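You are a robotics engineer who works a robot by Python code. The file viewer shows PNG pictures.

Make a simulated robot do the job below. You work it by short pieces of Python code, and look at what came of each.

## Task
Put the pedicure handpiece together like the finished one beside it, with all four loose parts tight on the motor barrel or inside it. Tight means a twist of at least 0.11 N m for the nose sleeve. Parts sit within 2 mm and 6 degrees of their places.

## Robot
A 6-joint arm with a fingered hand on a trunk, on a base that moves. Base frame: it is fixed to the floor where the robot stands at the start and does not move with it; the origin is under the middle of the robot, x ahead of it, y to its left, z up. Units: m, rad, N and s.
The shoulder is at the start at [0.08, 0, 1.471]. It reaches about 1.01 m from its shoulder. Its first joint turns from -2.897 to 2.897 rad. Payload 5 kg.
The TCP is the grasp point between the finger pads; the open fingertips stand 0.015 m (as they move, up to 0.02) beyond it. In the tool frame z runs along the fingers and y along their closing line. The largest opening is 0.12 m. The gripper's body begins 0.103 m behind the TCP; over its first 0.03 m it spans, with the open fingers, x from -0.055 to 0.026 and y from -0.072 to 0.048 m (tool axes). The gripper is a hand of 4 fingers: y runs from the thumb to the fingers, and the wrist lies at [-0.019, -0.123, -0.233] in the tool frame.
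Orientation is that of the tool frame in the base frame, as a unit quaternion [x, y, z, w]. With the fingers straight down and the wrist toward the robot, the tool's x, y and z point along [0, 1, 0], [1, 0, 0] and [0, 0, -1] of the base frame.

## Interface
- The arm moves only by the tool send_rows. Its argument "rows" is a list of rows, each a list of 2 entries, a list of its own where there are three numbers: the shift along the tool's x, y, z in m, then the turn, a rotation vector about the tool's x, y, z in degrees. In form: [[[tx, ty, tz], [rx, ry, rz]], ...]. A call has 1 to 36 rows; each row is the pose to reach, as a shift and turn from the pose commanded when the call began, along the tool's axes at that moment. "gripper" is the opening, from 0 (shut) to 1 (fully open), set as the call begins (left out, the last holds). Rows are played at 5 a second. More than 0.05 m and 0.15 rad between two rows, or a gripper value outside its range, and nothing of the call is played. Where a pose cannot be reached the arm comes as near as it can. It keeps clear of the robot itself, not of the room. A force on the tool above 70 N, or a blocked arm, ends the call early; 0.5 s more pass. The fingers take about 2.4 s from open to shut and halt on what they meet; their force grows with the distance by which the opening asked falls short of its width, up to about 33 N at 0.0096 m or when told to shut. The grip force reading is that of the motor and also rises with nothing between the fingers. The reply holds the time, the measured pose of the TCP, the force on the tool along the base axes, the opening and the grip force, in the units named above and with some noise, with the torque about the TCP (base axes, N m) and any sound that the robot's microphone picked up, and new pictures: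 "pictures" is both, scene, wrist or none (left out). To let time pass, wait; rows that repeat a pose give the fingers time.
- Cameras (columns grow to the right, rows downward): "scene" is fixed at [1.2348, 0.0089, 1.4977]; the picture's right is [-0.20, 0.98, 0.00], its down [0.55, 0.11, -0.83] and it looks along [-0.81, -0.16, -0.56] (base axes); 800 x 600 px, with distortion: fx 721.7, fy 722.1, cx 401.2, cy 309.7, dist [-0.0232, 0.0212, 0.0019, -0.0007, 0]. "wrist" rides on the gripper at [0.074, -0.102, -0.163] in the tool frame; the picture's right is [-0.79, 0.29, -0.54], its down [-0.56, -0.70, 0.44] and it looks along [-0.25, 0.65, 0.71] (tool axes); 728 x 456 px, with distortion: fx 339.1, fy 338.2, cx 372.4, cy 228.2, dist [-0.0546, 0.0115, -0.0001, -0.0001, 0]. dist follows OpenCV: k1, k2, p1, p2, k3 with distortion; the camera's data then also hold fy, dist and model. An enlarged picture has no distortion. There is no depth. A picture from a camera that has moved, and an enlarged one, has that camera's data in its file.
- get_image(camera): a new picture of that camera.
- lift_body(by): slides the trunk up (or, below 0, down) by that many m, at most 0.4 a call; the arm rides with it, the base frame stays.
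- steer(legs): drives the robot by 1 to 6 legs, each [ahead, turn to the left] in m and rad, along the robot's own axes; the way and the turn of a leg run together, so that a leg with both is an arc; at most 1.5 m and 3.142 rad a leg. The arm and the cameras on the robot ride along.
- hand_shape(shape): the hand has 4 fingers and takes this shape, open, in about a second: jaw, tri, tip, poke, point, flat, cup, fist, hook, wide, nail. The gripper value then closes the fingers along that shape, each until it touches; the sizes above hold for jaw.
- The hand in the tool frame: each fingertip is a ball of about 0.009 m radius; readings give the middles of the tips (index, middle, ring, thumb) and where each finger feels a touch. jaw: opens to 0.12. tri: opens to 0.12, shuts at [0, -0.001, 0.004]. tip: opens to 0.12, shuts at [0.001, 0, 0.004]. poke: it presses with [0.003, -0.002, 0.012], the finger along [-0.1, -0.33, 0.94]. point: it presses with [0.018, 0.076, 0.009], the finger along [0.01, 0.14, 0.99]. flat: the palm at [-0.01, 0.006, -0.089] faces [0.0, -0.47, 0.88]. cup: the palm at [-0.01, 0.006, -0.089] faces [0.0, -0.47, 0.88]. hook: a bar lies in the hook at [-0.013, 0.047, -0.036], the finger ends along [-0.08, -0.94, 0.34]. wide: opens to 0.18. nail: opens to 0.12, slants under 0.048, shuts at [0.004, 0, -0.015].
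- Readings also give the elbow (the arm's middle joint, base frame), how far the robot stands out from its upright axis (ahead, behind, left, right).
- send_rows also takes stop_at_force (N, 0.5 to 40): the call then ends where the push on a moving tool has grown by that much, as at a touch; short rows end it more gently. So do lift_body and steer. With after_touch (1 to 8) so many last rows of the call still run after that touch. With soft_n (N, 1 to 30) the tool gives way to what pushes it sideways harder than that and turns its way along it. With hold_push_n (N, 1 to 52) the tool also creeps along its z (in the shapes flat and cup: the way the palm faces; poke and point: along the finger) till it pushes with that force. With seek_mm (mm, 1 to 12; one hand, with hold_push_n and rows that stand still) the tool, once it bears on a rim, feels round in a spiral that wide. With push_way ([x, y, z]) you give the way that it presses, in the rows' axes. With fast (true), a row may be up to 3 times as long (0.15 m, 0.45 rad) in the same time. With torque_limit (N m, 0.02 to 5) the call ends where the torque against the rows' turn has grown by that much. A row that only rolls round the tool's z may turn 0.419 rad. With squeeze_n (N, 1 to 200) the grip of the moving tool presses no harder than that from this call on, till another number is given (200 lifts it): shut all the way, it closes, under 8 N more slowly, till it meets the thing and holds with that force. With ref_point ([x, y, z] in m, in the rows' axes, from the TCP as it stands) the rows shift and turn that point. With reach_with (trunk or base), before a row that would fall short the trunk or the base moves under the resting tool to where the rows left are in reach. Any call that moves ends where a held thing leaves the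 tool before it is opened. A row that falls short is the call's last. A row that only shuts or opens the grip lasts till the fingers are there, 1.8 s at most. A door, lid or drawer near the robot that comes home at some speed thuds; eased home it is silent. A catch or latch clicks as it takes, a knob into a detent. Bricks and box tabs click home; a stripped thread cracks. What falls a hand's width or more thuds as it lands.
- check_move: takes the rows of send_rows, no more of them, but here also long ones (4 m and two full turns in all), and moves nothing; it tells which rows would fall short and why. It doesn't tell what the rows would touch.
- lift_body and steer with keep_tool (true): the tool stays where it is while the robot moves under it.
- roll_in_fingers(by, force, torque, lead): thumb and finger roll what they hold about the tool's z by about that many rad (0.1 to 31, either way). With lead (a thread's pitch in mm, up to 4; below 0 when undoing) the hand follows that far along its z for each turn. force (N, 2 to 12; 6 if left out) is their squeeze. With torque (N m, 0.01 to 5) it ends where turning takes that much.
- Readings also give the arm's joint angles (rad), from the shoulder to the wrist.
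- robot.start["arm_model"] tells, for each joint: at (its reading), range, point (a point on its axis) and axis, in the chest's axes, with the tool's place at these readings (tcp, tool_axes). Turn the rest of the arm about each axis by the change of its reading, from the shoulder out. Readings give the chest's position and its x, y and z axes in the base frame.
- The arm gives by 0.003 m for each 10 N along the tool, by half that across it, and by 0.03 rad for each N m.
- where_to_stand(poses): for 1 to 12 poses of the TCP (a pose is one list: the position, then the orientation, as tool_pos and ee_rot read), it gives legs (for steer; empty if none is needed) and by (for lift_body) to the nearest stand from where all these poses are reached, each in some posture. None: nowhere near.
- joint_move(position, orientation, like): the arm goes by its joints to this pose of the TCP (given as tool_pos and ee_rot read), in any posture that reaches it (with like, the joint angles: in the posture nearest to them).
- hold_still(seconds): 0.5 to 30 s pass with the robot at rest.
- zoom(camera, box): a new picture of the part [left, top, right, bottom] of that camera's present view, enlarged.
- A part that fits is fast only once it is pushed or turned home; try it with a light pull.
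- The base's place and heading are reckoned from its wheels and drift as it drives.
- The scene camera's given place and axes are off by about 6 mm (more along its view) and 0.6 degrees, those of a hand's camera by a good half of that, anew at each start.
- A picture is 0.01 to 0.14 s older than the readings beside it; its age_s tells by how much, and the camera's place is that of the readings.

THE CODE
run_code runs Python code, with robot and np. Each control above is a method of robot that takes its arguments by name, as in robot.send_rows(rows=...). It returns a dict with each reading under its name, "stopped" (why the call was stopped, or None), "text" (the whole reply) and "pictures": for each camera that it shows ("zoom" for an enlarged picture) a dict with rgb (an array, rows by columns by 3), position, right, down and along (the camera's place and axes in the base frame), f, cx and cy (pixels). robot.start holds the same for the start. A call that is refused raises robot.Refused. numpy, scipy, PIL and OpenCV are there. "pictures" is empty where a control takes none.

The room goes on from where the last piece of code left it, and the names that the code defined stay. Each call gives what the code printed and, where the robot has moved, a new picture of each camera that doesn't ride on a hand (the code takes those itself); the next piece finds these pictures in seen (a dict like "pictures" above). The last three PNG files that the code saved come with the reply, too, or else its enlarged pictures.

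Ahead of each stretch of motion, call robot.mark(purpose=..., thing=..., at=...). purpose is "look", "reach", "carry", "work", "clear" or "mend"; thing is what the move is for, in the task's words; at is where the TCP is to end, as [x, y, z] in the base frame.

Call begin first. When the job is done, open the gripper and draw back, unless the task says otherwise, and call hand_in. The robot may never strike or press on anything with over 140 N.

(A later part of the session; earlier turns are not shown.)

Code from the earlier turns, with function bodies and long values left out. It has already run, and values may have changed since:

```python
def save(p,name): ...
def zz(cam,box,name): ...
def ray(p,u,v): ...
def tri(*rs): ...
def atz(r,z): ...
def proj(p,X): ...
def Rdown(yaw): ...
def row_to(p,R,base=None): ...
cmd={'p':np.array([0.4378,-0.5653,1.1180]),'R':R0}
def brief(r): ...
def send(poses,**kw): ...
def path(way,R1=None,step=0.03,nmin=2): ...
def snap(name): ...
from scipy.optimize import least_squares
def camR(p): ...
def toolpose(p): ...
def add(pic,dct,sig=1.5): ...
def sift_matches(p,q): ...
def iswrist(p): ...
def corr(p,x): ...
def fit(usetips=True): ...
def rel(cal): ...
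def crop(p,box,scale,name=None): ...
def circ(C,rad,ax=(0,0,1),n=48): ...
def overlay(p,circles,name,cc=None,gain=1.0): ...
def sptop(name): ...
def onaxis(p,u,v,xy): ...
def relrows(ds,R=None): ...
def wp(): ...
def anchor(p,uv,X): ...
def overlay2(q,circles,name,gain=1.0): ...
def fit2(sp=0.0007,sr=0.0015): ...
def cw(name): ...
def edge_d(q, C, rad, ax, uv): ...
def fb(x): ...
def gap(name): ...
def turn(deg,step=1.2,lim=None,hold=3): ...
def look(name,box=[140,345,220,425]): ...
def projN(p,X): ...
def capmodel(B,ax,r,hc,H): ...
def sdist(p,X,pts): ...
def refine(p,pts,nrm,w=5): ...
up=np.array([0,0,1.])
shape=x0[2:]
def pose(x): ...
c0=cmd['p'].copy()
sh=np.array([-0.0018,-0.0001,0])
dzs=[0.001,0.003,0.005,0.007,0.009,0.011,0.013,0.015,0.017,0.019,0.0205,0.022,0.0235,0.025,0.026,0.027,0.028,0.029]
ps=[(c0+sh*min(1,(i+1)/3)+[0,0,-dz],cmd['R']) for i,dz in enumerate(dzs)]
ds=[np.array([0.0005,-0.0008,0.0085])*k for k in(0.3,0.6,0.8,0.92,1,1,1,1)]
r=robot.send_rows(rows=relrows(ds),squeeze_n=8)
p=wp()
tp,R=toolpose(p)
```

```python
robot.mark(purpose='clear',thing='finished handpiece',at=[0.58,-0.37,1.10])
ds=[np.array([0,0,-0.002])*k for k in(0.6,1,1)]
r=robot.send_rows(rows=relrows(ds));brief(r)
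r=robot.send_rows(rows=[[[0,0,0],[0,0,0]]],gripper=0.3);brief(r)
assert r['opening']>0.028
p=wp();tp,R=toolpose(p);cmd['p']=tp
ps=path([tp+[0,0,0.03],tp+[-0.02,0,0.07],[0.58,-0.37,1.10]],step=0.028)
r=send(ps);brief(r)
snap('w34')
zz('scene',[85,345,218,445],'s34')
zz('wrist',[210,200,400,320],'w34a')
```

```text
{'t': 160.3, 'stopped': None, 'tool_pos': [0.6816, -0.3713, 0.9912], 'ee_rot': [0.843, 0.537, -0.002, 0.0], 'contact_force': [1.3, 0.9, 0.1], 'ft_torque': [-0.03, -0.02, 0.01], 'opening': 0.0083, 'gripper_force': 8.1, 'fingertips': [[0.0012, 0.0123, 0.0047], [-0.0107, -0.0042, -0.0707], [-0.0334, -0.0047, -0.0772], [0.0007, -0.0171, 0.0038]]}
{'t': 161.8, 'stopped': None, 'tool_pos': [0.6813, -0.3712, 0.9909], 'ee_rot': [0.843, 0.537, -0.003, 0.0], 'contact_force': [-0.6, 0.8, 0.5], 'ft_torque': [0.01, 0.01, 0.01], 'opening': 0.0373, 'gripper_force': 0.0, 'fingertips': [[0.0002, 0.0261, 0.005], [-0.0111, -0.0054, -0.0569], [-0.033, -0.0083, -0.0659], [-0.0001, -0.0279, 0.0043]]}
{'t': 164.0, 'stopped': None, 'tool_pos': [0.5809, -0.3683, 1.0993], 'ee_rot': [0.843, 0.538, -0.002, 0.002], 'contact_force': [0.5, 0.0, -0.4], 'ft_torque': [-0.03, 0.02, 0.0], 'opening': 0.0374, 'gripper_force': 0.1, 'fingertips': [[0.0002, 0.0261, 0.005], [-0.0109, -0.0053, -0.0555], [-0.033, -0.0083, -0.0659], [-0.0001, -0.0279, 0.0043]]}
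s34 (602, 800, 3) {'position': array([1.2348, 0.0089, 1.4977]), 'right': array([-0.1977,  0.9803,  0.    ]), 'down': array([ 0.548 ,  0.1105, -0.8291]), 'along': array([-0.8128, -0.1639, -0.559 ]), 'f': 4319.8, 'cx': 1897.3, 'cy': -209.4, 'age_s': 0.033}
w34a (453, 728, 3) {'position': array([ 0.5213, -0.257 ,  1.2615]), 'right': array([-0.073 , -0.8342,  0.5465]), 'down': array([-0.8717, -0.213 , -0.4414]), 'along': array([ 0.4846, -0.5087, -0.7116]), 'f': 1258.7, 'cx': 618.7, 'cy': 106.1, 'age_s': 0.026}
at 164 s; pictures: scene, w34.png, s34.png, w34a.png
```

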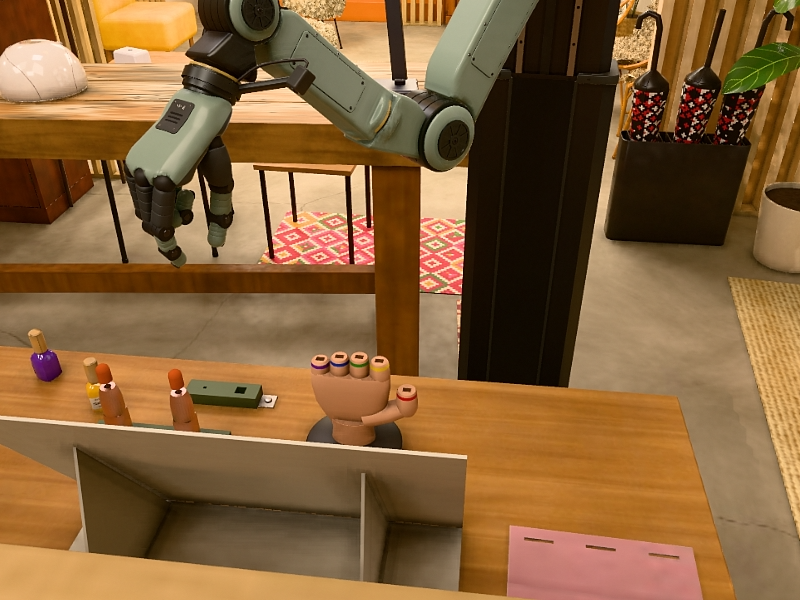

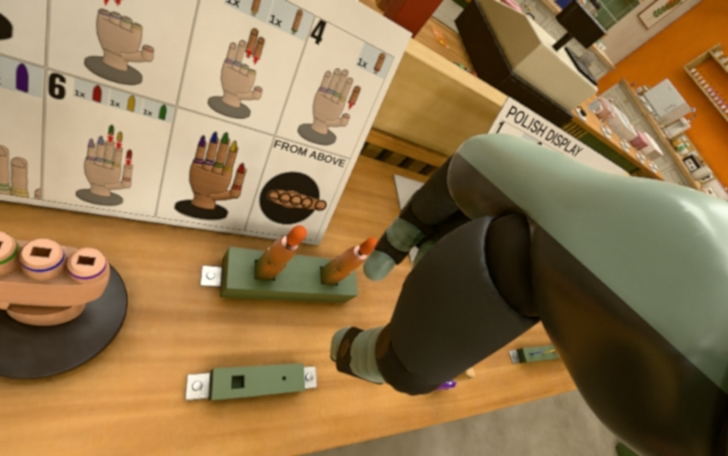

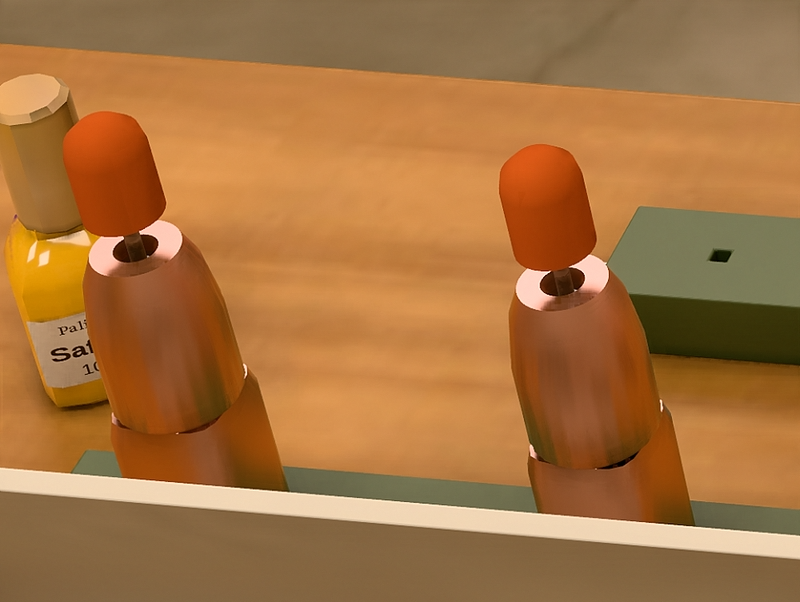

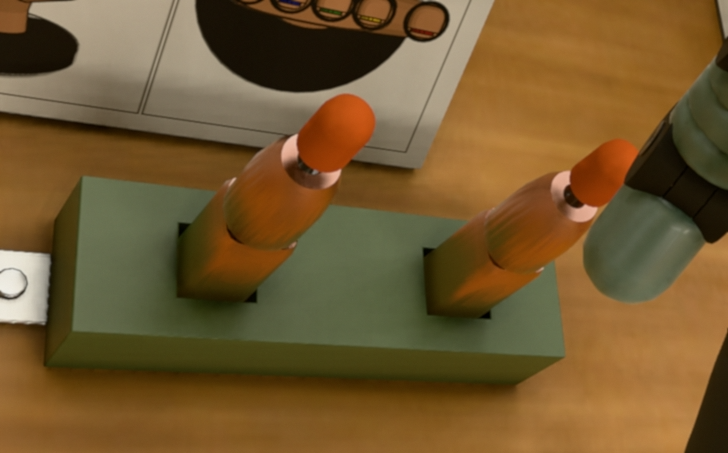

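```python
s_=cw('s34');w_=cw('w34a')
for nm,(su,wu,capb,capt) in {'model':((136,248),(574,198),(114,236),(106,112)),'built':((562,282),(310,162),(548,270),(540,144))}.items():
    st,e=tri(ray(s_,*su),ray(w_,*wu))
    hb=least_squares(lambda h:[sdist(s_,capmodel(st+[0,0,h[0]],up,*shape),[capb])[0][0]],[0.009],x_scale=0.001).x[0]
    ht=least_squares(lambda h:[sdist(s_,capmodel(st+[0,0,h[0]],up,*shape),[capt])[0][0]],[0.009],x_scale=0.001).x[0]
    print(nm,'sleeve top',st,e,'cap above sleeve (from rim, from dome)',round(hb,4),round(ht,4))
```

```text
model sleeve top [ 0.6884 -0.4523  0.9653] [0.0004, 0.0004] cap above sleeve (from rim, from dome) 0.0091 0.0085
built sleeve top [ 0.6823 -0.3674  0.9654] [0.0002, 0.0002] cap above sleeve (from rim, from dome) 0.0093 0.0088
at 164 s; pictures: none, as the robot has not moved
```

Request:
hand_in()

```text
Handed in.
```

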